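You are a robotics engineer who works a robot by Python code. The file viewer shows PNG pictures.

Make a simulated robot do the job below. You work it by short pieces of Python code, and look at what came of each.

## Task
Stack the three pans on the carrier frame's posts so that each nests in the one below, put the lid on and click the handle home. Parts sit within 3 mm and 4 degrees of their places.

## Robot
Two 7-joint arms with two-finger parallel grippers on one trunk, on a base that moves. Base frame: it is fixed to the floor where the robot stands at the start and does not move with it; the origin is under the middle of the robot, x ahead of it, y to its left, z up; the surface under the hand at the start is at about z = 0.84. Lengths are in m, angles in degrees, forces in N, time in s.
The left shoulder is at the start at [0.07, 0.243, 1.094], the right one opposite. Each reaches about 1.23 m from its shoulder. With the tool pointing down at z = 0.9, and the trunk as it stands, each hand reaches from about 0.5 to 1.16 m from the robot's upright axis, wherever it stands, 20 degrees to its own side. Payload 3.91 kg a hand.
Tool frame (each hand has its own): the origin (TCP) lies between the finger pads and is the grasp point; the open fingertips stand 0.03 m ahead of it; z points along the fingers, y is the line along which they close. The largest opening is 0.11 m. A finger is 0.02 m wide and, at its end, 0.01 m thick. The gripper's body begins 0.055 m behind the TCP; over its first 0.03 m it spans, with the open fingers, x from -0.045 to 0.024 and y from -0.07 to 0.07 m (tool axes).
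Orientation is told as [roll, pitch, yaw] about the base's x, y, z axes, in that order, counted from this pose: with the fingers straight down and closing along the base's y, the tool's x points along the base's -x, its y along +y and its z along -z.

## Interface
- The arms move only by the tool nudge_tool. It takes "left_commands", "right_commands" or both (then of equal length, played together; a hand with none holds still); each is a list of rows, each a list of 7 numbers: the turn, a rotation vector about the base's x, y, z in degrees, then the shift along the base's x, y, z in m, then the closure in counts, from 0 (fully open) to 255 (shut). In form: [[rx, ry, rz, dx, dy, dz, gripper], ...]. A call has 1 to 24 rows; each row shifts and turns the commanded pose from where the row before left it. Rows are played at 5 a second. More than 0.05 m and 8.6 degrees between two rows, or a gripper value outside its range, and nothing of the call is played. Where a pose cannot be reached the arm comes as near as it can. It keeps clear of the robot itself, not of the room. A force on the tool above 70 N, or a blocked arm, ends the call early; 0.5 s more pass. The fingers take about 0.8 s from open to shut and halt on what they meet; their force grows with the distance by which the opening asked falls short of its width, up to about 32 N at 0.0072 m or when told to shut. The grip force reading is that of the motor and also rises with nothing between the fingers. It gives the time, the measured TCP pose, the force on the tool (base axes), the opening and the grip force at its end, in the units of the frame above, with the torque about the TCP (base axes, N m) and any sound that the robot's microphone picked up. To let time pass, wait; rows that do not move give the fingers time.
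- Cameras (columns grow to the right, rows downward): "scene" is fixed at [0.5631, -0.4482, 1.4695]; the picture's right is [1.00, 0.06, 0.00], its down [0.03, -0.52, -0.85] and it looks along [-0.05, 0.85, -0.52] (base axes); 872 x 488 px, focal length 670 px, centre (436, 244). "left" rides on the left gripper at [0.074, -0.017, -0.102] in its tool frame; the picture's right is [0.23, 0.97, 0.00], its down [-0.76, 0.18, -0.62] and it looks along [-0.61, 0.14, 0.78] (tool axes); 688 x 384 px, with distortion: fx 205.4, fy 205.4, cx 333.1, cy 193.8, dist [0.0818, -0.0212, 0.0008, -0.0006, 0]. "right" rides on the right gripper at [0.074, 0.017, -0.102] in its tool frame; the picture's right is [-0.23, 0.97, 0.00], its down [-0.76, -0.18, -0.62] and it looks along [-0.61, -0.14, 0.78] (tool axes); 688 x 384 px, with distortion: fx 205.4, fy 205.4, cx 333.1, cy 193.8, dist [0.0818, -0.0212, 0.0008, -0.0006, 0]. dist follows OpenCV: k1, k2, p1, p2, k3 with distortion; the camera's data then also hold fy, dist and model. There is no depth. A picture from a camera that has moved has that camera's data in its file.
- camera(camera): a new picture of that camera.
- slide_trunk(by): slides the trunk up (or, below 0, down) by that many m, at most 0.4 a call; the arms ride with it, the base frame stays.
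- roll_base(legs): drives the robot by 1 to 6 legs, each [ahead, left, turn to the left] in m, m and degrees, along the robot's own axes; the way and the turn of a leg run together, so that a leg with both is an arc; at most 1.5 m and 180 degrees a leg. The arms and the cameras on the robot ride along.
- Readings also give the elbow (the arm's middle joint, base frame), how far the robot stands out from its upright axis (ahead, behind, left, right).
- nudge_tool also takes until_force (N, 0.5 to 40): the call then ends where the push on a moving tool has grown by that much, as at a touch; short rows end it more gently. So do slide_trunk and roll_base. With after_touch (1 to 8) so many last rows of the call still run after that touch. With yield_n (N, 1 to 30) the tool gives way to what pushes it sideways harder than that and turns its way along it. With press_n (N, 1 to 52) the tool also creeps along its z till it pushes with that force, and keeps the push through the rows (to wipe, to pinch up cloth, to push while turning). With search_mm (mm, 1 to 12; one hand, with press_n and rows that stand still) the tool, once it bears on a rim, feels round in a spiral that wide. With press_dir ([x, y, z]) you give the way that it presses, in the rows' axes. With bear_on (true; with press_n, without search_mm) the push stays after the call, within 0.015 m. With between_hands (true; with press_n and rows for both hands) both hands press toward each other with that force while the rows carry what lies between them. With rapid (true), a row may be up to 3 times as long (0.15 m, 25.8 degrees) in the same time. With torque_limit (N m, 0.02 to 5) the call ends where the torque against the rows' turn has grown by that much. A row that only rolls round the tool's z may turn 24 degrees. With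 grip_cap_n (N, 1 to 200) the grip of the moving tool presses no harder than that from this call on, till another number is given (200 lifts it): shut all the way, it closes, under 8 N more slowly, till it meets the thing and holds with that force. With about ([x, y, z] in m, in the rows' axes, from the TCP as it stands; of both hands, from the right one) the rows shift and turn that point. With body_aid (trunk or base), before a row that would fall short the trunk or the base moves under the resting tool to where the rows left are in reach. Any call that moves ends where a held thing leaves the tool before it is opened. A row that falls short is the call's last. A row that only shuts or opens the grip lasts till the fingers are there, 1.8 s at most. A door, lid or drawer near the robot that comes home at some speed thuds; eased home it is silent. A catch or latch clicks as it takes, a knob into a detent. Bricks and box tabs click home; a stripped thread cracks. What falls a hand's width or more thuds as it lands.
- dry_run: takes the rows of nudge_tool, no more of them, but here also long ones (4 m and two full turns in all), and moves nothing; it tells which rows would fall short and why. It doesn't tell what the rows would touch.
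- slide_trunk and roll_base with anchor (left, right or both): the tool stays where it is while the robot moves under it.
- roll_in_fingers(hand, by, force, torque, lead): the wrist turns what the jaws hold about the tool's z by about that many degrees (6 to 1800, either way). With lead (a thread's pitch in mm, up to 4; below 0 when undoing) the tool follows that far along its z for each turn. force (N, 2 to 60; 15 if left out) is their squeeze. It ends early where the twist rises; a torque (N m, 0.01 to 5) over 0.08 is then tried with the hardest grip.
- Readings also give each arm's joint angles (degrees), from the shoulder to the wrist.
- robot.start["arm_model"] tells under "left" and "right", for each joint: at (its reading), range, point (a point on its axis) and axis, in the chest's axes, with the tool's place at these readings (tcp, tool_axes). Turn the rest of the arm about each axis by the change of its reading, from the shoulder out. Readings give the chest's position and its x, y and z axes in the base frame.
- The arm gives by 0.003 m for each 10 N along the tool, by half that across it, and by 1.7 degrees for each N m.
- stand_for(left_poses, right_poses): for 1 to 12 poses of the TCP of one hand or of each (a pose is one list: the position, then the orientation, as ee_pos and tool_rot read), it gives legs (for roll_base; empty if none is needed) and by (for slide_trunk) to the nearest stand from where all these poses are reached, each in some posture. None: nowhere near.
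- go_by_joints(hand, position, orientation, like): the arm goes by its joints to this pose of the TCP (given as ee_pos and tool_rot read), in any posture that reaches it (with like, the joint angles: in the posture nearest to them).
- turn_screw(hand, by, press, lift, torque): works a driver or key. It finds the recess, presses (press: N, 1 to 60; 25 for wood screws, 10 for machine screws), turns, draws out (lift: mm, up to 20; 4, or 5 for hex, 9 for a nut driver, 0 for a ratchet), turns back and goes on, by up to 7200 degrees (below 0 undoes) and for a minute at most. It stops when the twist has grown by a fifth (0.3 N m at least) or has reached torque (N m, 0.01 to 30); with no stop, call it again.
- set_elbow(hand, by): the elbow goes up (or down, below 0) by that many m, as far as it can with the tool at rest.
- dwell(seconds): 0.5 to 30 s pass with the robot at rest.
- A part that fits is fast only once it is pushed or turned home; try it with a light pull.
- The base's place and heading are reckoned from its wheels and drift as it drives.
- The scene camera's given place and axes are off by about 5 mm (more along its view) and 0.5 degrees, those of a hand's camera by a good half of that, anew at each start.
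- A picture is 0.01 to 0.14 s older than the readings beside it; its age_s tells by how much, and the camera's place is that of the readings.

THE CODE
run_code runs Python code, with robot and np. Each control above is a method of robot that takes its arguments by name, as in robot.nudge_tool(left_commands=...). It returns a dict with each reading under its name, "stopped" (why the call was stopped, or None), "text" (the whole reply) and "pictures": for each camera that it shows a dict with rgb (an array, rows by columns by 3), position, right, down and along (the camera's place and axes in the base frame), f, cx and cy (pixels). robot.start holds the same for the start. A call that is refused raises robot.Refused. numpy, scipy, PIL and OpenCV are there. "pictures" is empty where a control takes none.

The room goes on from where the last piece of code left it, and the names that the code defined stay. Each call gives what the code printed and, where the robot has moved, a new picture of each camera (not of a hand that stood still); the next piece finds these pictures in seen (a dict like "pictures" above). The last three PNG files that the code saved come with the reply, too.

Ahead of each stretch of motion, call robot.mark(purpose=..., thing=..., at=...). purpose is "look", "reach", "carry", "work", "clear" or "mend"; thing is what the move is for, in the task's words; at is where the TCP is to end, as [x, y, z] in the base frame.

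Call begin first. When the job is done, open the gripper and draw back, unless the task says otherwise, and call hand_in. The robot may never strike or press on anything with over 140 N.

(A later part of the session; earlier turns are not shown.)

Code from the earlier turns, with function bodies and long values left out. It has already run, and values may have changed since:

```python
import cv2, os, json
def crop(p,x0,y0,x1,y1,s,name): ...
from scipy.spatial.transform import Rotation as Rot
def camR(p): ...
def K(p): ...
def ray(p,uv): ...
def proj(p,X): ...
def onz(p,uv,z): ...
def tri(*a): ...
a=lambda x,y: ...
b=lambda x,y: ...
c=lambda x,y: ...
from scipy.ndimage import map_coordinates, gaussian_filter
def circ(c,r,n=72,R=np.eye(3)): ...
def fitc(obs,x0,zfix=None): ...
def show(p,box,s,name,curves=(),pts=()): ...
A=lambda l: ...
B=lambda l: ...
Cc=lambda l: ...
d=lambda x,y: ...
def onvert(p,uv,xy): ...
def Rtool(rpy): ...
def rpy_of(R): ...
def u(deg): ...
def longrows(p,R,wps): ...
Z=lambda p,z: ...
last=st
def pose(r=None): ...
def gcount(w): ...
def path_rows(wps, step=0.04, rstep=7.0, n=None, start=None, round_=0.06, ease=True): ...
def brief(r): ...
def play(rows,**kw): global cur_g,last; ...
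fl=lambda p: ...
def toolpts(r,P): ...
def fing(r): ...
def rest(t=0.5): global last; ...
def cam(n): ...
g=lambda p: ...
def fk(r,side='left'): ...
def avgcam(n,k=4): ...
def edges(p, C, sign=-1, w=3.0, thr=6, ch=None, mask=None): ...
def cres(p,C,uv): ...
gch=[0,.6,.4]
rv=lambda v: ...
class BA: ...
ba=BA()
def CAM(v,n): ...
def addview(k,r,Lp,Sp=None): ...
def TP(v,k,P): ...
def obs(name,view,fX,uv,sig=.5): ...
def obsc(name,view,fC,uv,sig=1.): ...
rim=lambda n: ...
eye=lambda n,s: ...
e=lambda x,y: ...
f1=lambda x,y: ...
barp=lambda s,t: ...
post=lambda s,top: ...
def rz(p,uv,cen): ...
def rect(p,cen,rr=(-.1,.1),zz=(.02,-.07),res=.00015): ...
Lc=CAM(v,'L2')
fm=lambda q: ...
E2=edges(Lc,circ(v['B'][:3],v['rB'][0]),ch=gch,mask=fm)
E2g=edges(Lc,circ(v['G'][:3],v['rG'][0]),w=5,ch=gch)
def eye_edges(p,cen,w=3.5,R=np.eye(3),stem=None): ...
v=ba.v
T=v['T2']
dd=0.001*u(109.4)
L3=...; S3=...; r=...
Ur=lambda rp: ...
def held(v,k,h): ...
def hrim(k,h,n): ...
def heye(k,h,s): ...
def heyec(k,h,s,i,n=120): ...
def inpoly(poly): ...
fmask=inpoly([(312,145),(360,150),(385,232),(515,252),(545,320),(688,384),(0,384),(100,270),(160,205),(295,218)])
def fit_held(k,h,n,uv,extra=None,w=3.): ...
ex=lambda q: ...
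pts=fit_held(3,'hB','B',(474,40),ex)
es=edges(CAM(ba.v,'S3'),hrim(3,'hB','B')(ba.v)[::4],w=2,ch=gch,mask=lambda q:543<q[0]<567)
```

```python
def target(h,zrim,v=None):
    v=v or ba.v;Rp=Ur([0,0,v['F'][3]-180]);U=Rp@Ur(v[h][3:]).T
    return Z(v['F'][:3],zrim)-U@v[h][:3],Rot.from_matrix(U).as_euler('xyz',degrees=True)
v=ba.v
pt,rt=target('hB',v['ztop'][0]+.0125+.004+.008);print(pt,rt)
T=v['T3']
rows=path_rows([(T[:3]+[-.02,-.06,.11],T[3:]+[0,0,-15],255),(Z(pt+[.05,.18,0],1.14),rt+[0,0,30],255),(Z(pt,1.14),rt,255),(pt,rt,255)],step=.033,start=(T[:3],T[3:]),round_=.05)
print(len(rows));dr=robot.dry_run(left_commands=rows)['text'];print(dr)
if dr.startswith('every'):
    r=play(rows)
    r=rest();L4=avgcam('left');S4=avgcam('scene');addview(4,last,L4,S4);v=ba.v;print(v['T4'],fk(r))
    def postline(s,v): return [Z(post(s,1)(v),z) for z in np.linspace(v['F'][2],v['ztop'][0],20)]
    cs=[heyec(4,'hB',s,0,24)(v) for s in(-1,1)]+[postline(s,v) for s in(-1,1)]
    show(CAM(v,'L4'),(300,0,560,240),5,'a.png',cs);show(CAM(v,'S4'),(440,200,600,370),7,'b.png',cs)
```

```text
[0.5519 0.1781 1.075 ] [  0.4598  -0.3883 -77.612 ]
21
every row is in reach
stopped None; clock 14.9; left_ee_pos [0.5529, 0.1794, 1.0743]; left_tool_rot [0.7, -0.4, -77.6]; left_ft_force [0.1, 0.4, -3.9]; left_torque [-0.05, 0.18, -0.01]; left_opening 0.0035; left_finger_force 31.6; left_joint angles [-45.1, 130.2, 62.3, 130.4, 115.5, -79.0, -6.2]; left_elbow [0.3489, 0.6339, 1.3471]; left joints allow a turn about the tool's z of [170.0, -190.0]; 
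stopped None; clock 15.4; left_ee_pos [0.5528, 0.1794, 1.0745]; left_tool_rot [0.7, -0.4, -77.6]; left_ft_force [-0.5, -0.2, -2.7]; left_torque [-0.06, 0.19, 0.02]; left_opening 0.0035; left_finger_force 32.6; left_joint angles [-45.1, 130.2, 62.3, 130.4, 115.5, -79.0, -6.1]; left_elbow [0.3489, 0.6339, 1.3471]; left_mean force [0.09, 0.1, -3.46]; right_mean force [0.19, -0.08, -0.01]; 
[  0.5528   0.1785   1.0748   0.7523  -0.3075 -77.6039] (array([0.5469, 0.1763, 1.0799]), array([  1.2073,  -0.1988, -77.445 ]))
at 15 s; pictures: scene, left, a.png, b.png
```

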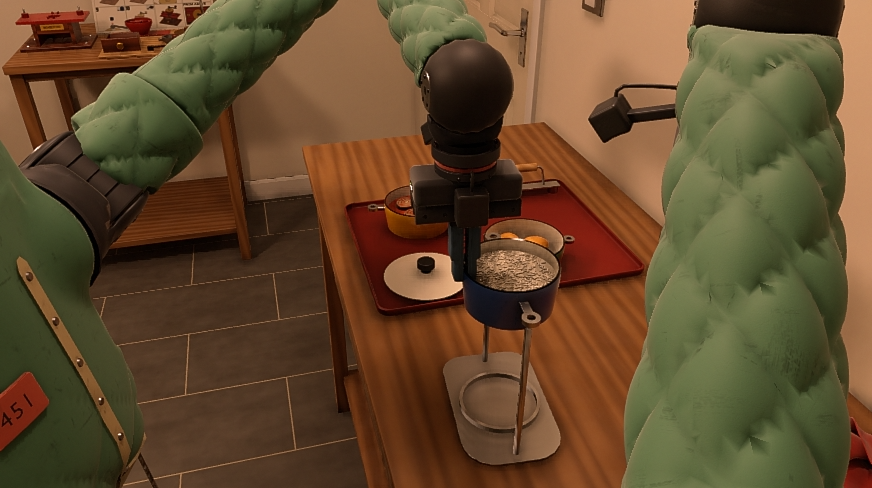

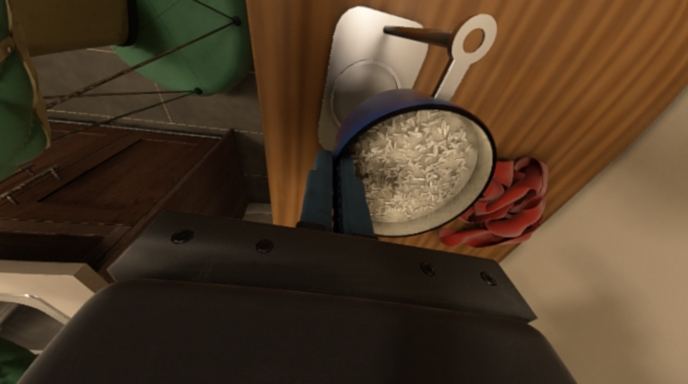

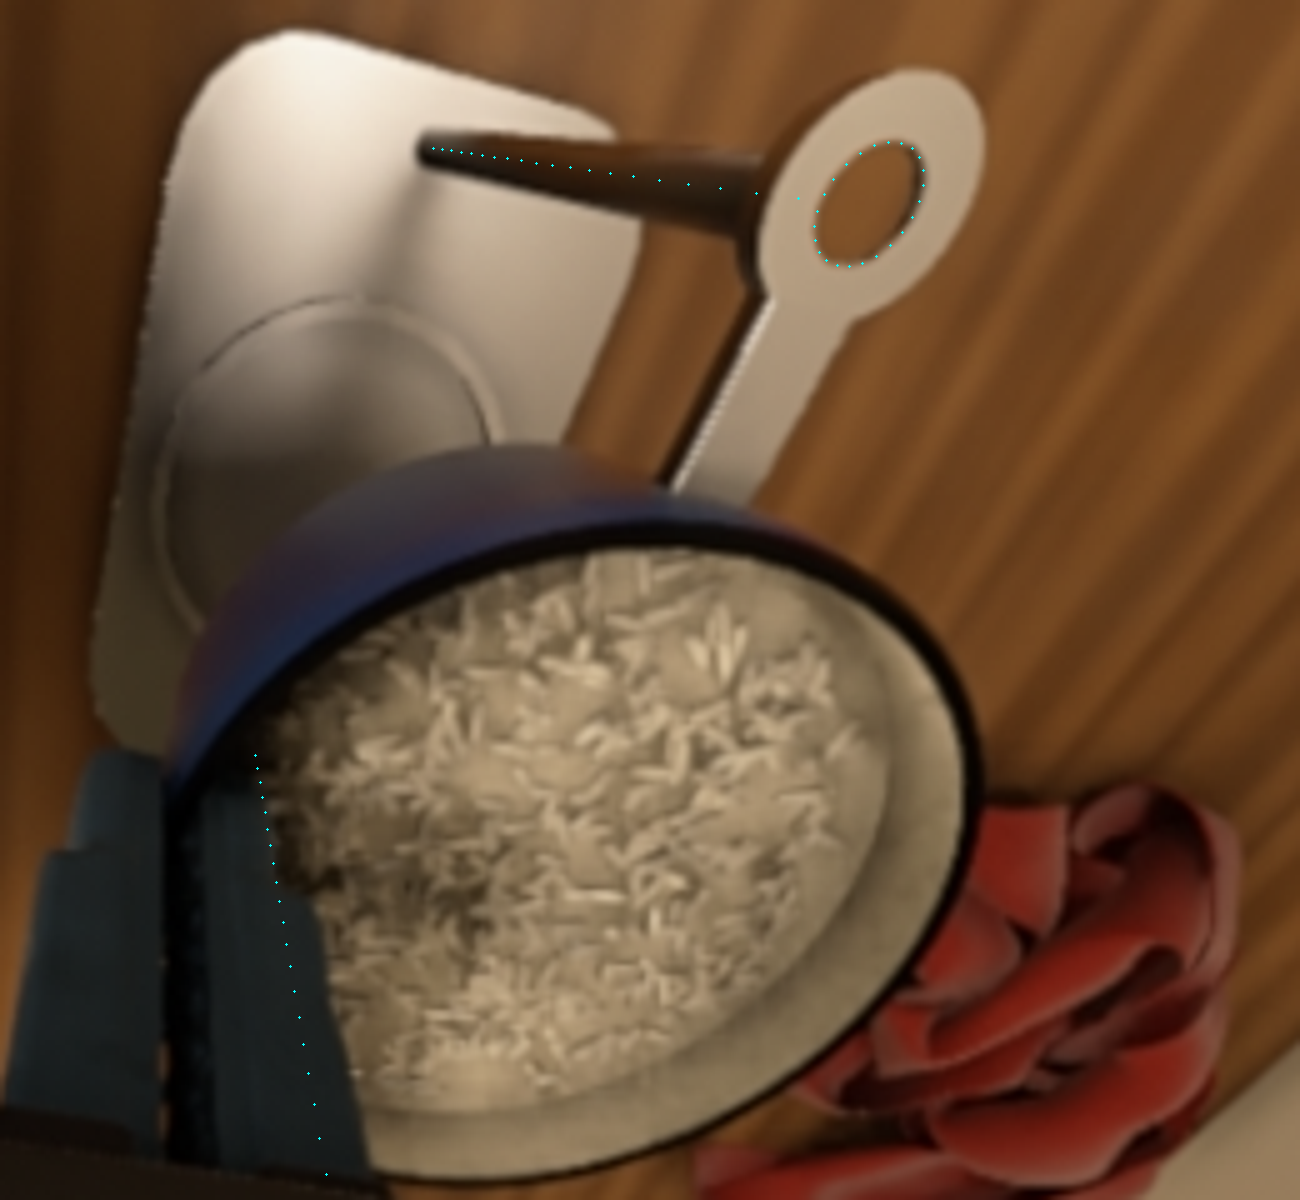

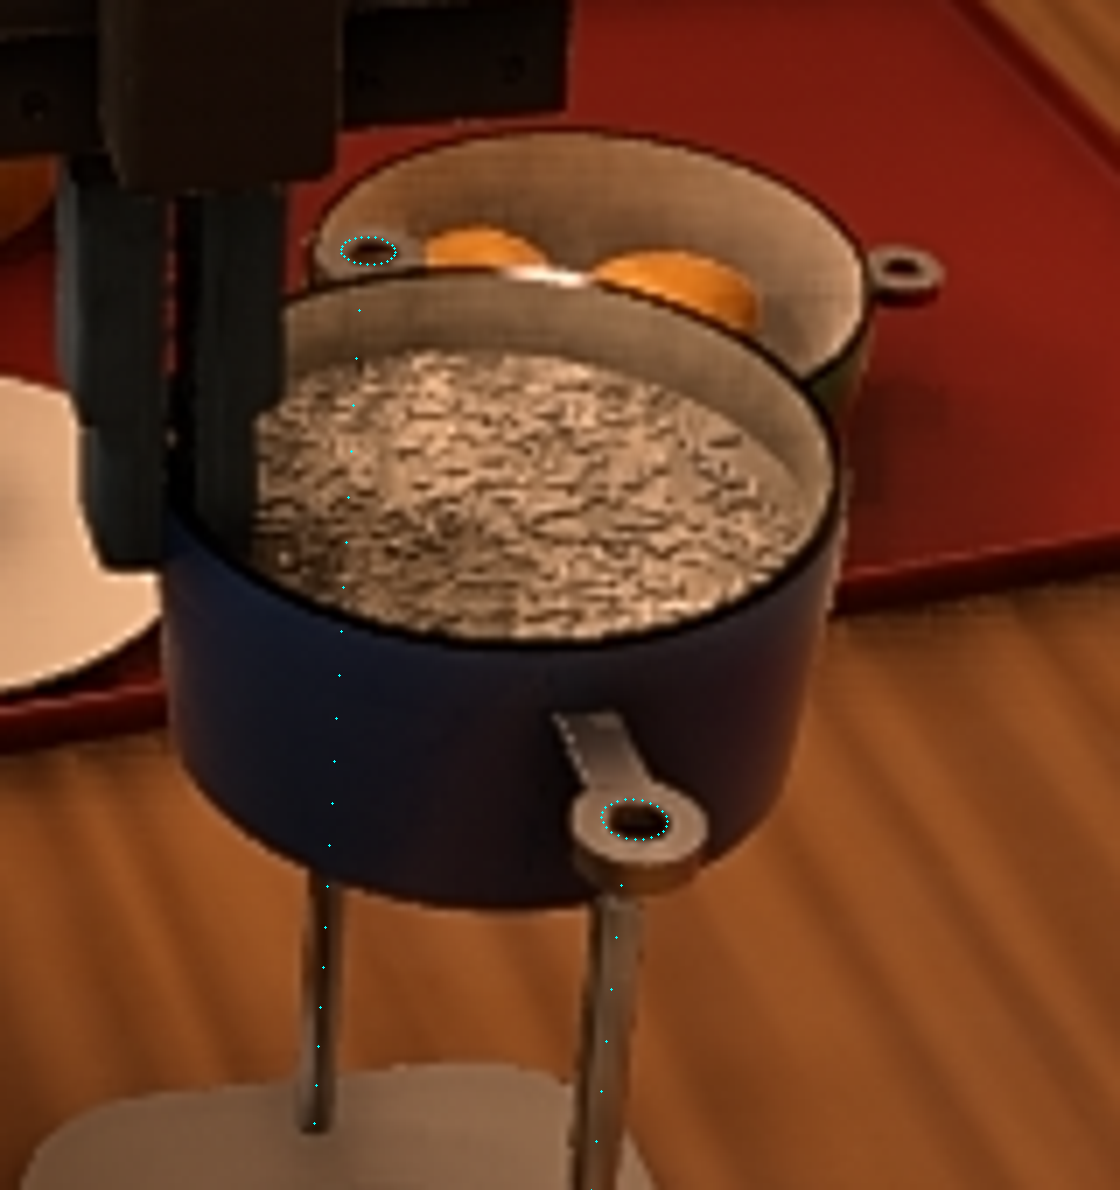

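```python
ba.add('rp',.0034,.0005)
def pedge(v,vw,s,side,zs):
    p=CAM(v,vw);c_=post(s,1)(v);dv=c_[:2]-p['position'][:2];D=np.linalg.norm(dv);dv/=D;r_=v['rp'][0]
    n=side*np.array([dv[1],-dv[0]])*np.sqrt(1-(r_/D)**2)-dv*r_/D
    return p,np.array([[*(c_[:2]+r_*n),z] for z in zs])
def line_edges(p,C,w=2.,thr=6):
    im=p['rgb'].astype(float);U=proj(p,C);T_=np.gradient(U,axis=0);out=[]
    for q,t in zip(U,T_):
        n=np.array([t[1],-t[0]]);n/=np.linalg.norm(n);s=np.arange(-w,w+.01,.1);t=t/np.linalg.norm(t)
        V=np.mean([[map_coordinates(im[...,k],[q[1]+s*n[1]+o*t[1],q[0]+s*n[0]+o*t[0]],order=1) for k in range(3)] for o in(-1,-.5,0,.5,1)],0)
        V=gaussian_filter(V,(0,4),mode='nearest')
        dv=np.linalg.norm(np.gradient(V,.1,axis=1),axis=0);j=dv.argmax()
        if 4<j<len(s)-5 and dv[j]>thr:out.append(q+s[j]*n)
    return np.array(out).reshape(-1,2)
def obs_post(vw,s,z0,z1,w=2.,n=14):
    pts=[]
    for side in(-1,1):
        p,C=pedge(ba.v,vw,s,side,np.linspace(z0,z1,n));e_=line_edges(p,C,w);pts.append(e_)
        if len(e_): obsc('post%d%d'%(s,side),vw,(lambda side:lambda v:pedge(v,vw,s,side,np.linspace(z0-.02,z1+.02,60))[1])(side),e_,.8)
    return np.vstack(pts)
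ps=np.vstack([obs_post('S',1,.85,1.025),obs_post('S',-1,.85,1.025)])
pl=obs_post('L4',1,.86,1.02,w=2.5)
obs('pb1','L4',post(1,0),(300+432/5-.5,148/5-.5),.6)
pl2=fit_held(4,'hB','B',(474,40),lambda q:q[0]<385)
obs('he-','S4',heye(4,'hB',-1),(440+371/7-.5,200+251/7-.5),.4)
p=CAM(ba.v,'S4');c_,R=held(ba.v,4,'hB')
ei,eo=eye_edges(p,onz(p,(440+638/7-.5,200+821/7-.5),heye(4,'hB',1)(ba.v)[2]),stem=-R[:,0],w=1.5,R=R)
obsc('hei','S4',heyec(4,'hB',1,0),ei,.7);obsc('heo','S4',heyec(4,'hB',1,1),eo,.7)
es=edges(p,hrim(4,'hB','B')(ba.v)[::4],w=2,ch=gch,mask=lambda q:q[0]<484);obsc('hrim','S4',hrim(4,'hB','B'),es)
ba.solve(verbose=['sc','hc','F','ztop','H','rp','re','hB','T4'])
def offs(k,h):
    v=ba.v
    print('far',(heye(k,h,-1)(v)-post(1,1)(v))*1000,'near',(heye(k,h,1)(v)-post(-1,1)(v))*1000,'pan rpy',Rot.from_matrix(held(v,k,h)[1]).as_euler('xyz',degrees=True))
offs(4,'hB')
show(CAM(ba.v,'L4'),(370,0,510,100),9,'a.png',[postline(1,ba.v)],np.vstack([pl,pl2]));show(CAM(ba.v,'S'),(460,235,560,465),6,'b.png',pts=ps)
```

```text
sc [-0.0008 -0.      0.0012  0.0297 -0.2562  0.189 ] +- [0.0018 0.0027 0.0022 0.0904 0.0871 0.1025]
hc [ 0.001   0.0001  0.0002 -0.0964 -0.0683  0.1573] +- [0.0005 0.0004 0.0007 0.1164 0.1004 0.1264]
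H [0.0832] +- [0.0003]
F [  0.6045   0.189    0.8439 103.2226] +- [0.0008 0.0009 0.0015 0.1461]
ztop [1.0343] +- [0.0011]
re [0.0048 0.0099] +- [0.     0.0001]
hB [ 0.0001  0.0539 -0.0173 -0.3783  0.4811  1.0307] +- [0.0005 0.0004 0.0008 0.2648 0.1514 0.1599]
T4 [  0.553    0.1786   1.0748   0.7661  -0.3372 -77.6102] +- [0.0007 0.0008 0.0007 0.094  0.0869 0.0925]
rp [0.0037] +- [0.0001]
{'eyeG-1@L0': 1.5}
far [ 1.1925  1.0858 11.4832] near [ 1.7692  1.2228 11.1053] pan rpy [  0.3815   0.1302 -76.5732]
at 15 s; pictures: a.png, b.png
```

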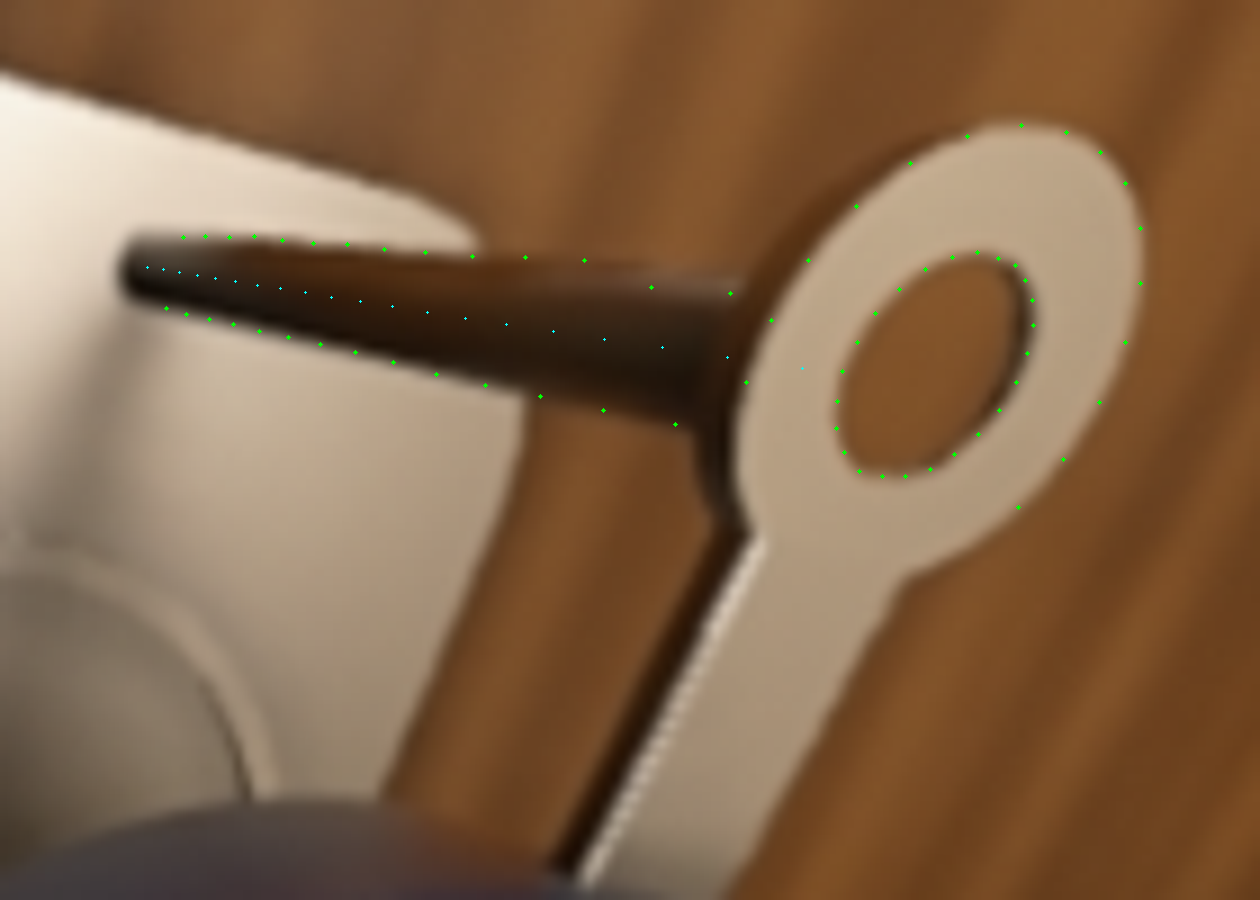

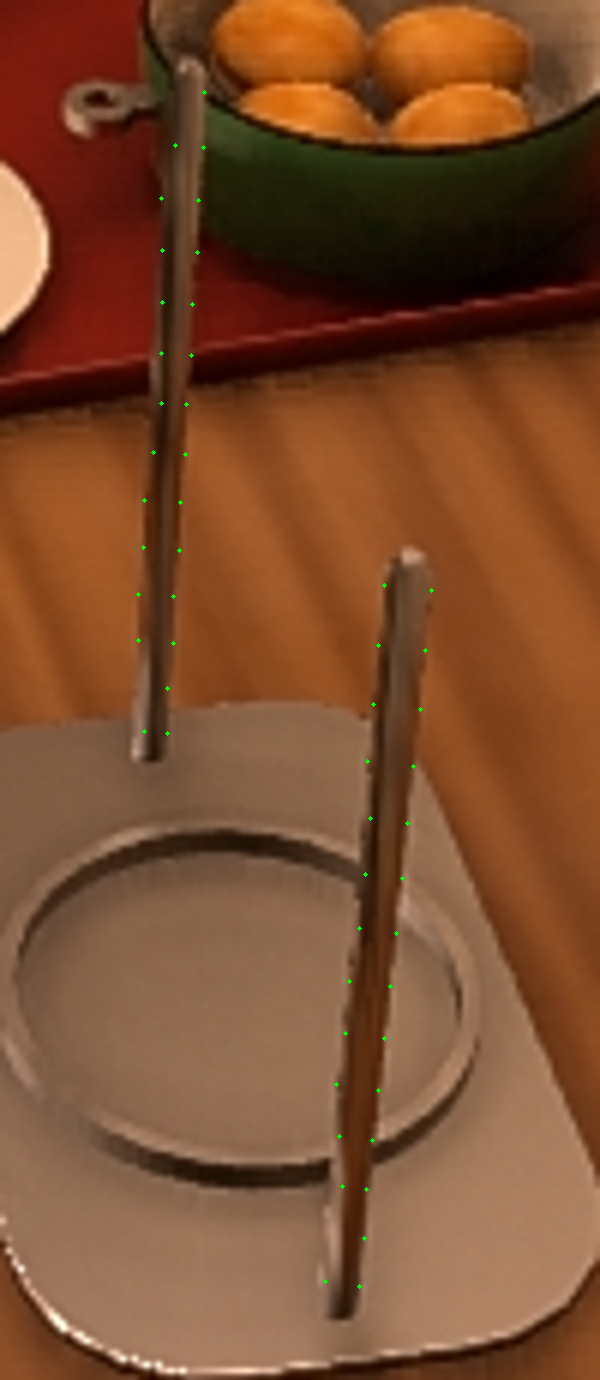

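```python
v=ba.v;T=v['T4']
p1,r1=target('hB',v['ztop'][0]+.0125+.007);p2,_=target('hB',v['ztop'][0]+.0125-.014)
rows=path_rows([(p1,r1,255),(p2,r1,255)],step=.004,start=(T[:3],T[3:]),round_=.001,ease=False)
r=play(rows,until_force=4);print(p2,r1)
L5=avgcam('left');S5=avgcam('scene');addview(5,last,L5,S5);v=ba.v
cs=[postline(s,v) for s in(-1,1)]
show(CAM(v,'L5'),(370,0,530,110),8,'a.png',cs);show(CAM(v,'S5'),(440,200,600,370),7,'b.png',cs)
```

```text
stopped None; clock 17.2; left_ee_pos [0.5523, 0.178, 1.0495]; left_tool_rot [0.4, -0.4, -77.4]; left_ft_force [-0.5, 0.0, -3.1]; left_torque [-0.05, 0.2, -0.01]; left_opening 0.0035; left_finger_force 31.8; left_joint angles [-46.3, 130.5, 60.8, 131.5, 113.6, -76.9, -5.3]; left_elbow [0.3545, 0.6334, 1.3409]; left joints allow a turn about the tool's z of [170.0, -190.0]; 
[0.5517 0.1778 1.0497] [  0.3869  -0.4742 -77.8113]
at 17 s; pictures: scene, left, a.png, b.png
```

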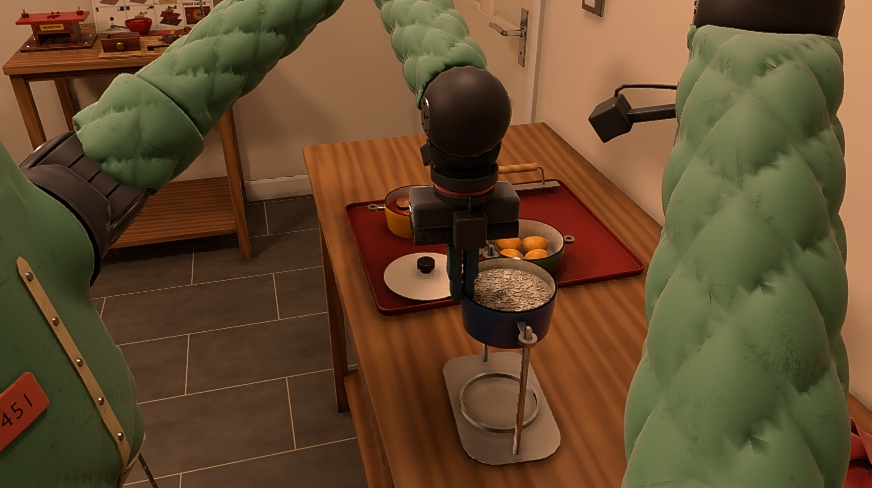

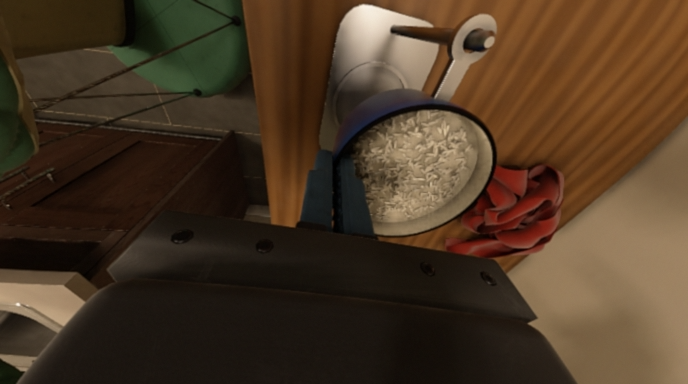

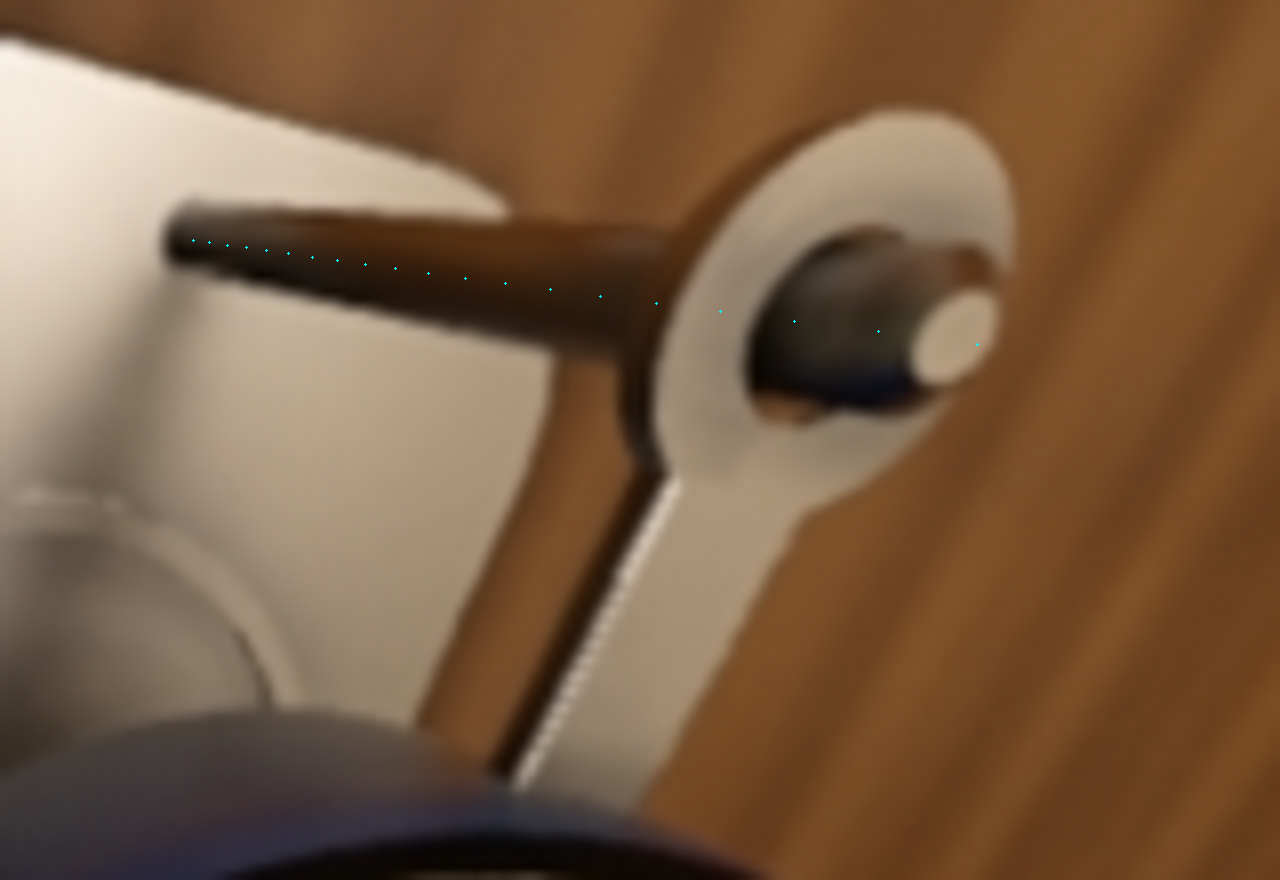

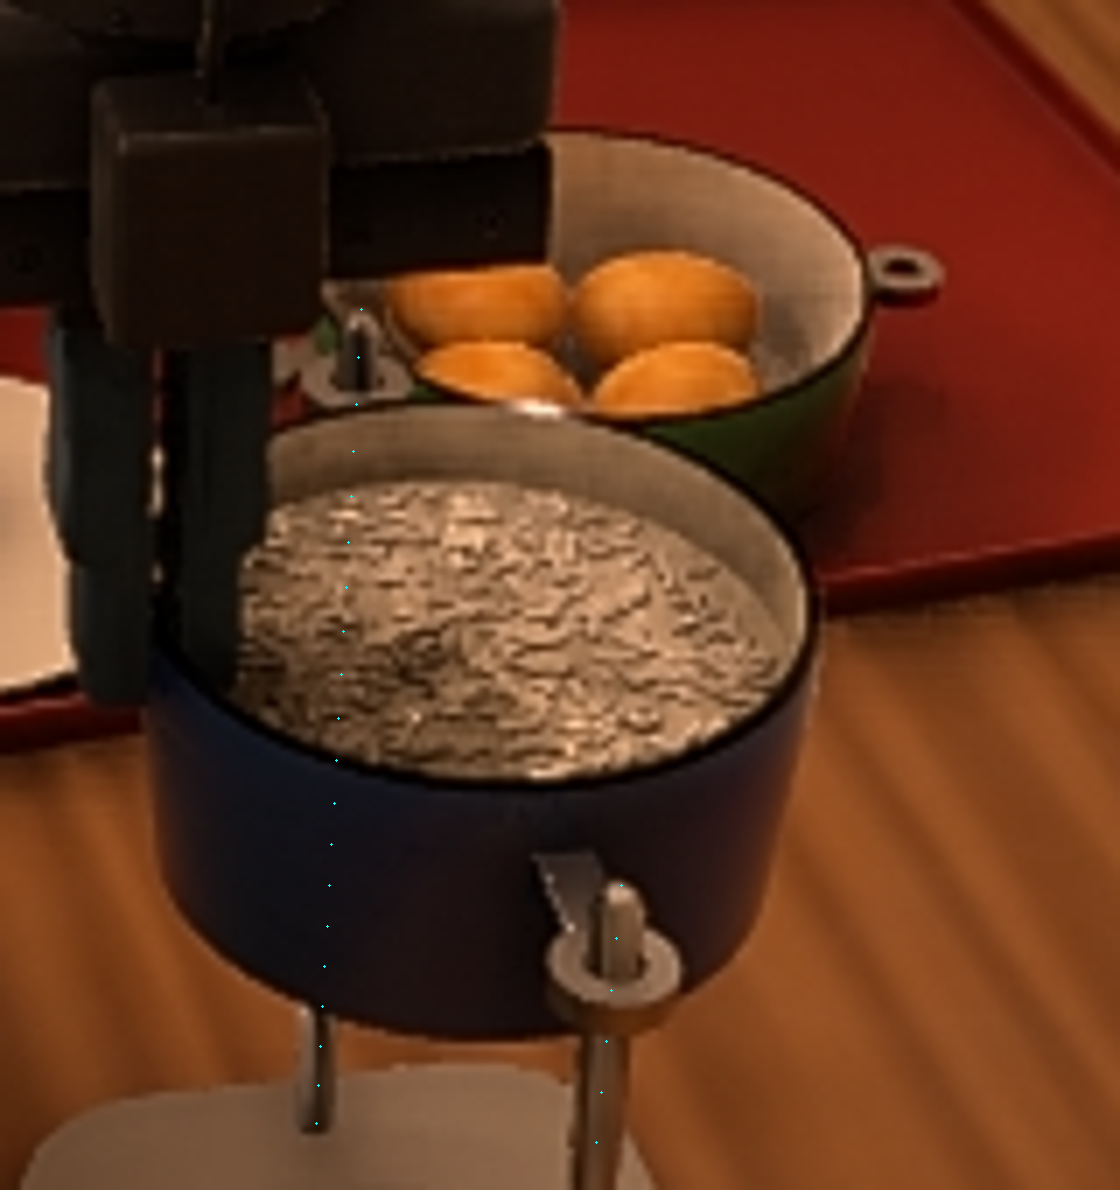

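```python
p,rp=pose()
rows=[[0,0,0,0,0,-0.0075,255] for _ in range(16)]+[[0,0,0,0,0,-0.002,255] for _ in range(8)]
rows[0][4]=0.0003
r=play(rows,until_force=5)
r=rest()
L6=avgcam('left');S6=avgcam('scene');addview(6,last,L6,S6);v=ba.v;print(v['T6'])
cs=[postline(s,v) for s in(-1,1)]
show(CAM(v,'S6'),(410,230,590,480),5,'b.png',cs)
```

```text
stopped stopped in row 22 (left hand): the force on the tool changed by as much as was asked; the commanded pose now lies on the row's line, as far along as the tool got; clock 23.8; left_ee_pos [0.5519, 0.179, 0.9214]; left_tool_rot [0.4, -0.4, -77.4]; left_ft_force [0.0, 0.8, -1.3]; left_torque [-0.04, 0.16, -0.01]; left_opening 0.0035; left_finger_force 31.9; left_joint angles [-52.9, 133.4, 51.2, 134.3, 100.7, -65.9, -0.5]; left_elbow [0.3973, 0.6204, 1.3101]; left joints allow a turn about the tool's z of [170.0, -180.0]; stopped in row 22 (left hand) the force on the tool changed by as much as was asked; the commanded pose now lies on the row's line, as far along as the tool got; 
stopped None; clock 24.3; left_ee_pos [0.5518, 0.179, 0.9214]; left_tool_rot [0.5, -0.4, -77.4]; left_ft_force [0.7, 0.0, -1.8]; left_torque [0.02, 0.17, 0.0]; left_opening 0.0035; left_finger_force 31.9; left_joint angles [-52.9, 133.4, 51.2, 134.3, 100.6, -65.9, -0.5]; left_elbow [0.3973, 0.6204, 1.3101]; left_mean force [0.16, 0.06, -1.06]; right_mean force [0.12, 0.53, 0.36]; 
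[  0.5511   0.1776   0.9221   0.5124  -0.338  -77.4609]
at 24 s; pictures: scene, left, b.png
```

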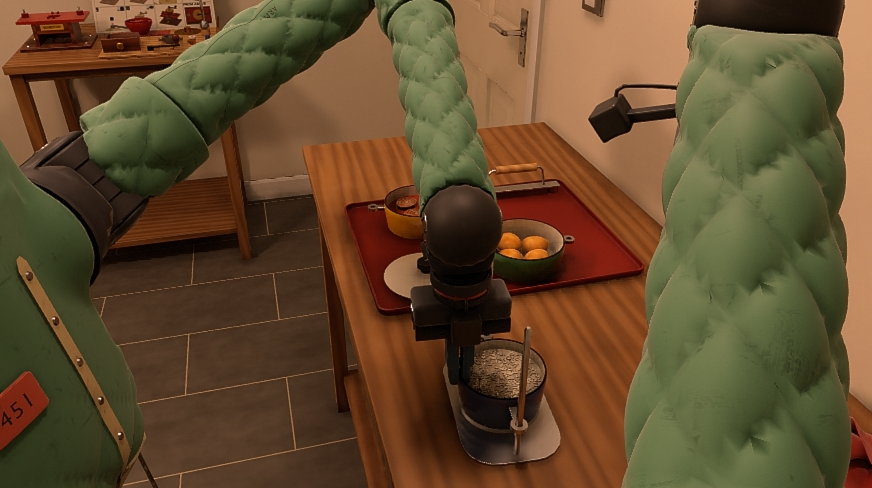

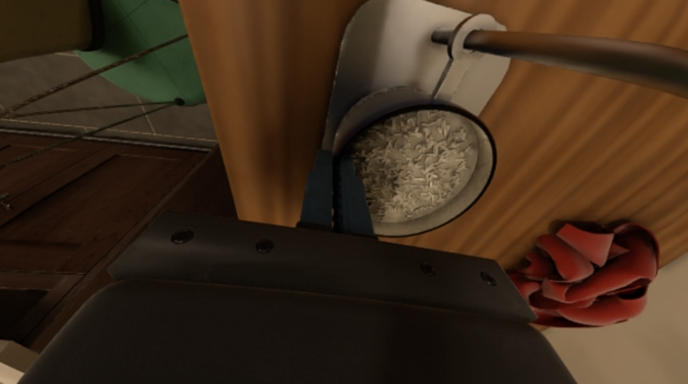

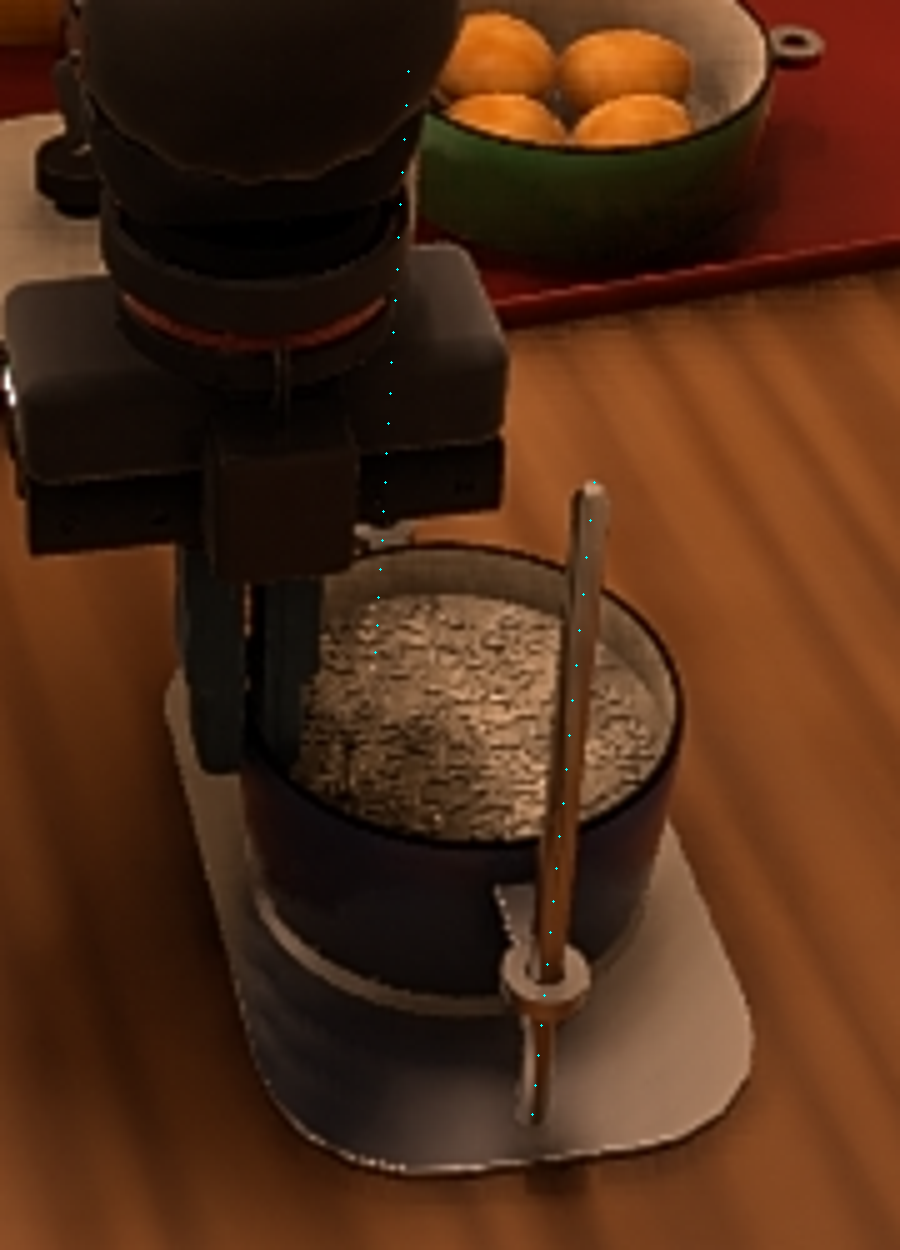

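```python
v=ba.v;T=v['T6']
robot.mark(purpose='clear',thing='blue pan',at=fl(T[:3]+[0,0,.12]))
r=play([[0,0,0,0,0,0,gcount(.018)]])
gy=Z(v['Y'][:3]-0.0596*u(v['Y'][3]+90),v['Y'][2]+0.017);ry=[0,0,v['Y'][3]]
rows=path_rows([(T[:3]+[0,0,.04],T[3:],gcount(.018)),(Z(T[:3]+[-.015,0,0],1.07),T[3:],gcount(.018)),(Z(gy+[.0,-.06,0],1.03),[0,0,ry[2]-8],gcount(.018)),(gy+[0,0,.035],ry,gcount(.018))],start=(T[:3],T[3:]))
print(len(rows));dr=robot.dry_run(left_commands=rows)['text'];print(dr)
if dr.startswith('every') and r['left_opening']>.014:
    robot.mark(purpose='reach',thing='yellow pan',at=fl(gy))
    r=play(rows);print(gy,ry)
    L7=avgcam('left');S7=avgcam('scene');addview(7,last,L7,S7);v=ba.v;print(v['T7'])
    show(CAM(v,'L7'),(280,0,560,240),5,'a.png',[rim('Y')(v),circ(eye('Y',-1)(v),.0048,24)])
    show(CAM(v,'S7'),(410,230,590,480),5,'b.png',[postline(s,v) for s in(-1,1)]+[circ(Z(v['F'],.9041),v['rB'][0])])
```

```text
stopped None; clock 24.9; left_ee_pos [0.5519, 0.1789, 0.9213]; left_tool_rot [0.4, -0.4, -77.4]; left_ft_force [-0.8, 0.6, 2.0]; left_torque [0.01, -0.05, 0.01]; left_opening 0.0184; left_finger_force 0.1; left_joint angles [-52.9, 133.4, 51.2, 134.2, 100.7, -65.8, -0.6]; left_elbow [0.3973, 0.6204, 1.3101]; left_mean force [-0.1, 0.08, 0.33]; right_mean force [-0.51, -0.26, 0.07]; left joints allow a turn about the tool's z of [170.0, -180.0]; 
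19
every row is in reach
stopped None; clock 29.2; left_ee_pos [0.4639, 0.5797, 0.9504]; left_tool_rot [-0.5, -0.1, 4.5]; left_ft_force [0.1, 0.2, 0.2]; left_torque [-0.04, -0.01, -0.01]; left_opening 0.0185; left_finger_force 0.1; left_joint angles [-34.0, 74.5, 49.5, 129.4, 88.9, -108.7, 33.3]; left_elbow [0.023, 0.7721, 0.9848]; left joints allow a turn about the tool's z of [200.0, -140.0]; 
[0.4637 0.5787 0.9161] [0, 0, np.float64(4.830880804639688)]
[ 0.4644  0.5795  0.9507 -0.4817 -0.0781  4.5484]
at 29 s; pictures: scene, left, a.png, b.png
```

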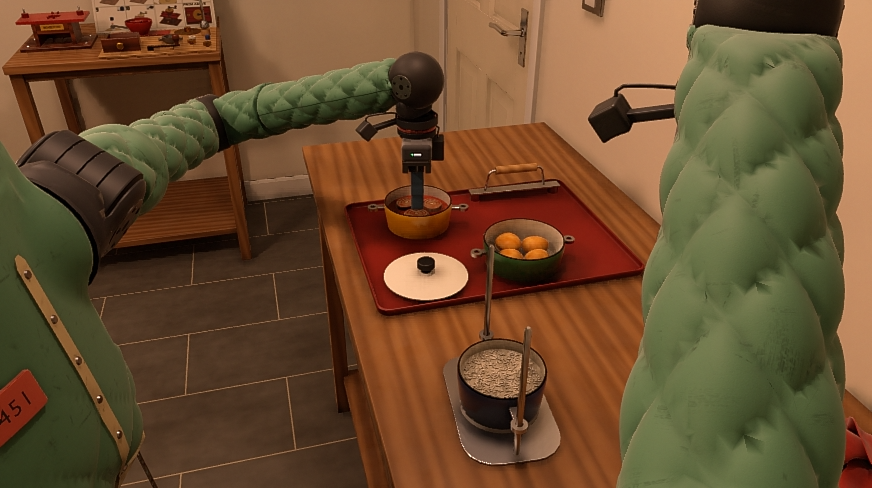

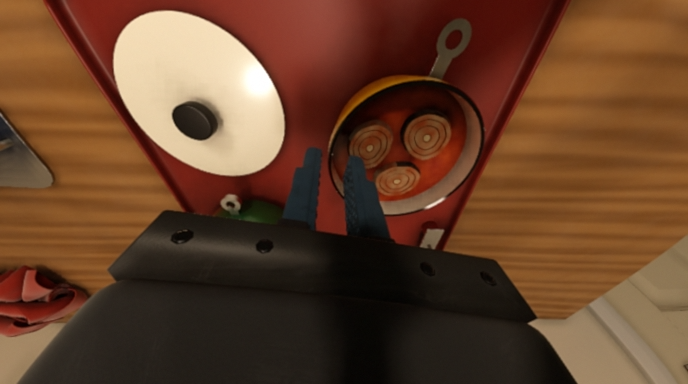

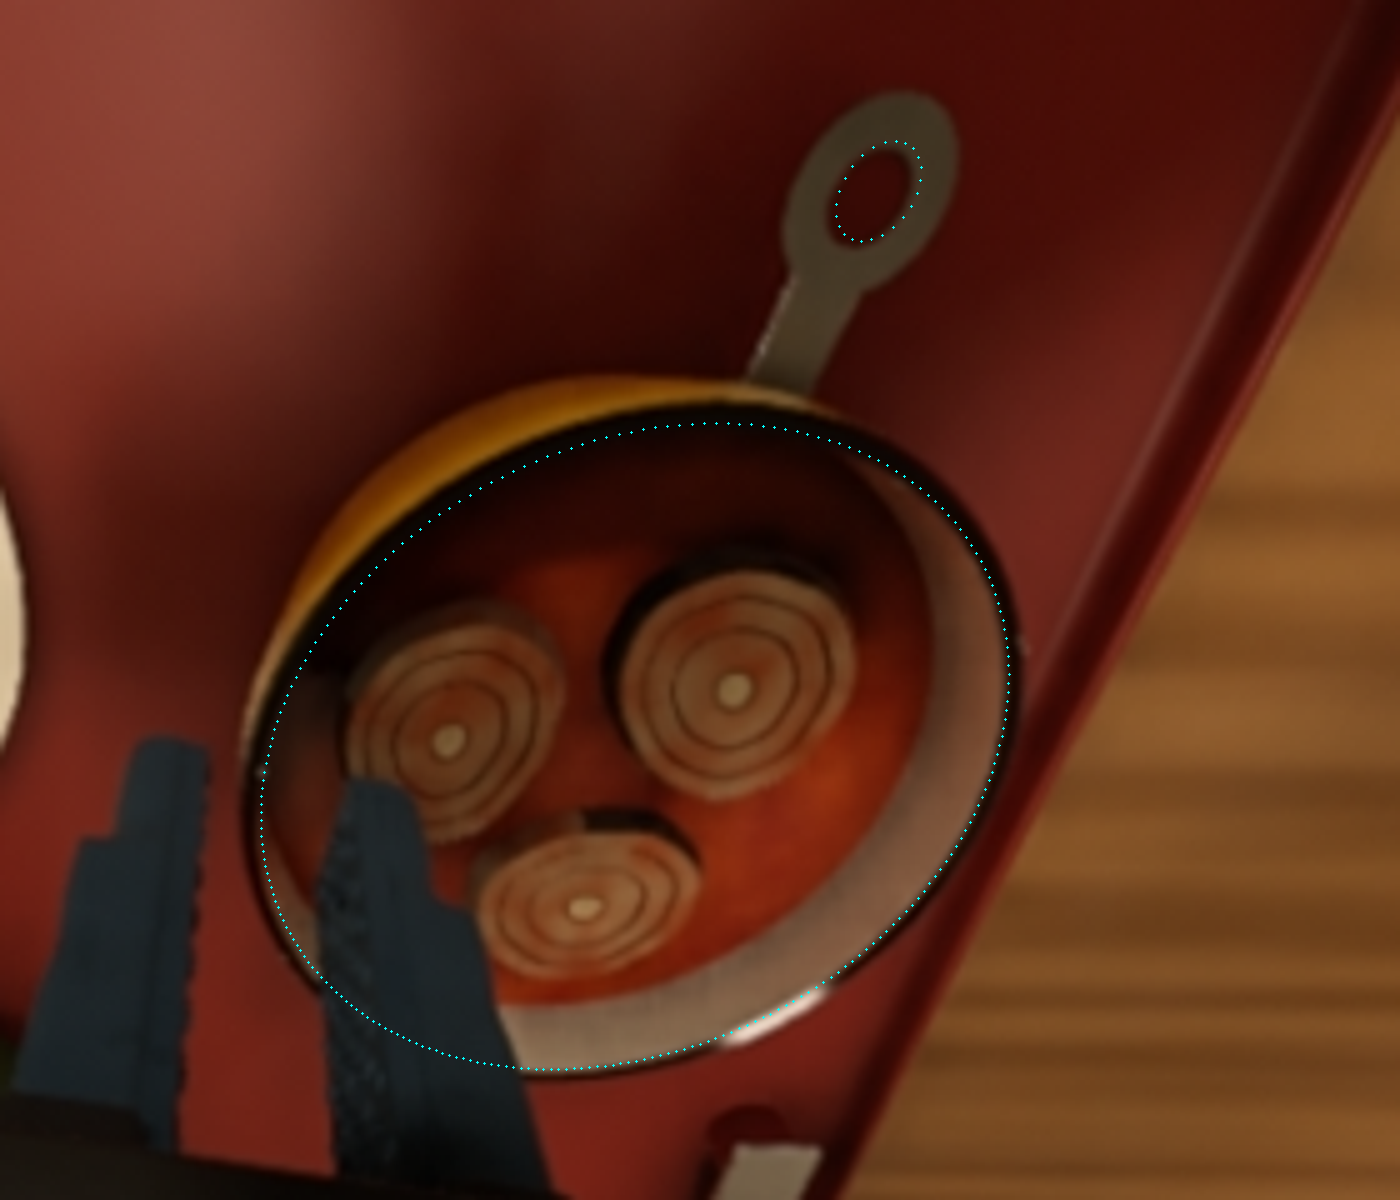

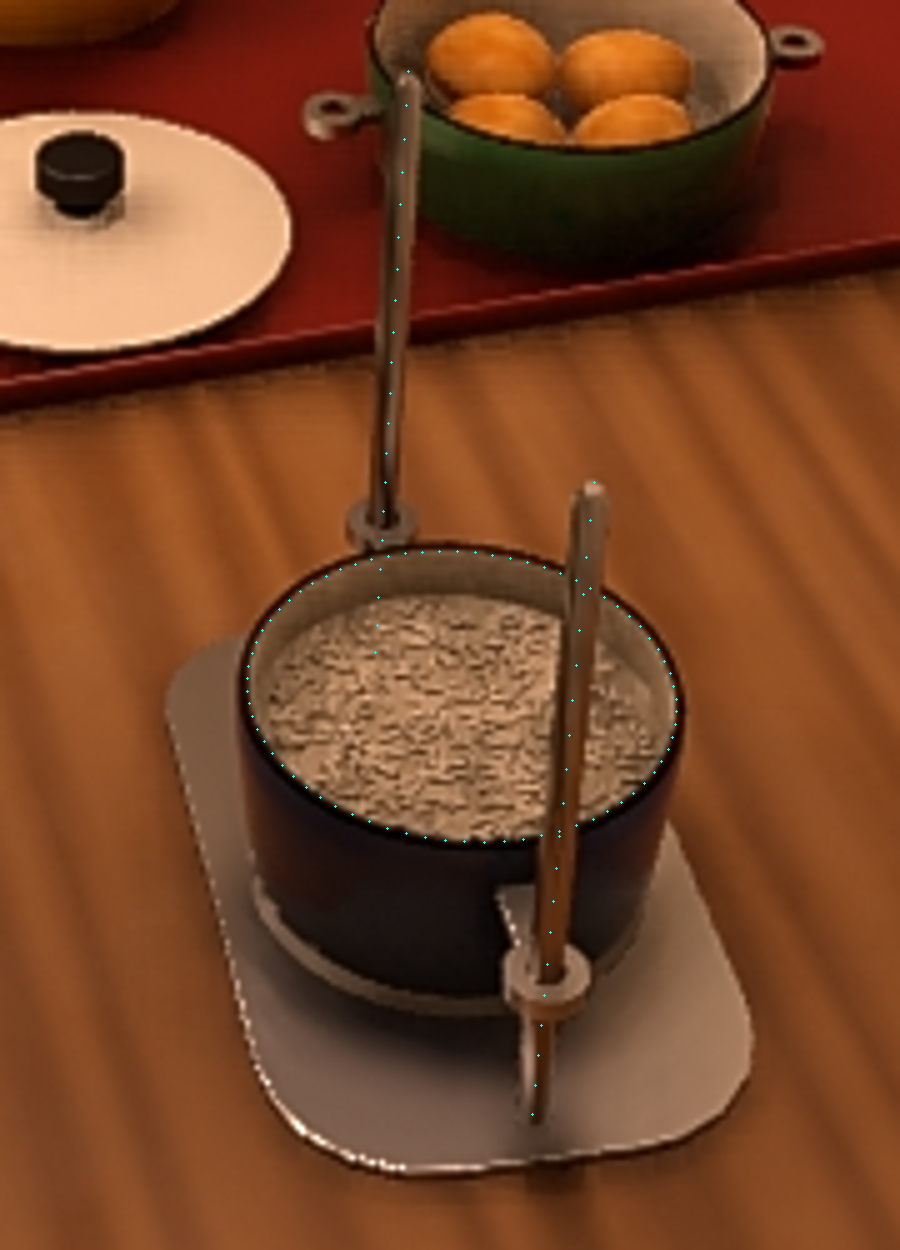

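```python
fmask2=inpoly([(300,143),(368,150),(402,238),(515,252),(545,320),(688,384),(0,384),(100,270),(160,205),(275,215)])
def obs_pan(vw,n,uv,extra=None):
    v=ba.v;p=CAM(v,vw)
    er=edges(p,rim(n)(v)[::3],ch=gch,mask=lambda q:fmask2(q) or (extra is not None and extra(q)));obsc('rim'+n,vw,rim(n),er)
    ei,eo=eye_edges(p,onz(p,uv,eye(n,-1)(v)[2]),stem=u(v[n][3]),w=2.5)
    obsc('ei'+n,vw,lambda v:circ(eye(n,-1)(v),v['re'][0],120),ei);obsc('eo'+n,vw,lambda v:circ(eye(n,-1)(v),v['re'][1],120),eo)
    return np.vstack([er,ei,eo])
pts=obs_pan('L7','Y',(453.5,39),lambda q:q[1]<150 and q[0]<460)
el=edges(CAM(ba.v,'L7'),rim('L')(ba.v)[::4],ch=gch);obsc('rimL','L7',rim('L'),el)
obs('pt1','L5',post(1,1),(370+955/8-.5,338/8-.5),.5);obs('pb1','L5',post(1,0),(370+190/8-.5,235/8-.5),.6);fit_held(5,'hB','B',(474,40),lambda q:q[0]<385);del ba.t['hei@L5']
ba.solve(verbose=['F','ztop','Y','T7','L','G'])
v=ba.v
print('roll',tri((CAM(v,'L7'),(280+450/5-.5,741/5-.5)),(CAM(v,'L0'),c(782,374)),(CAM(v,'S'),e(278,317))))
show(CAM(v,'S7'),(460,150,570,210),13,'a.png',[[barp(s,t)(v) for s in(-1,1) for t in(-1,1)]])
show(CAM(v,'L7'),(150,80,250,160),12,'b.png',[circ(Z(v['L'],.879),.0145,36)])
show(CAM(v,'S7'),(400,245,450,285),24,'c.png',[circ(Z(v['L'],z),.0145,36) for z in(.879,.869)])
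```

```text
Y [0.4588 0.638  0.8993 5.1825] +- [0.0006 0.0006 0.0009 0.223 ]
G [ 0.6469  0.5221  0.8954 19.4692] +- [0.0006 0.0006 0.0009 0.2088]
L [0.4871 0.4648 0.852 ] +- [0.0006 0.0006 0.001 ]
F [  0.6042   0.189    0.8441 103.2042] +- [0.0007 0.0007 0.0014 0.1415]
ztop [1.034] +- [0.001]
T7 [ 0.4639  0.5798  0.9504 -0.4988 -0.0519  4.567 ] +- [0.0005 0.0006 0.0005 0.0878 0.0961 0.0801]
{'eyeG-1@L0': 1.5}
roll (array([0.4578, 0.6107, 0.8876]), array([0.0002, 0.0001, 0.0002]))
at 29 s; pictures: a.png, b.png, c.png
```

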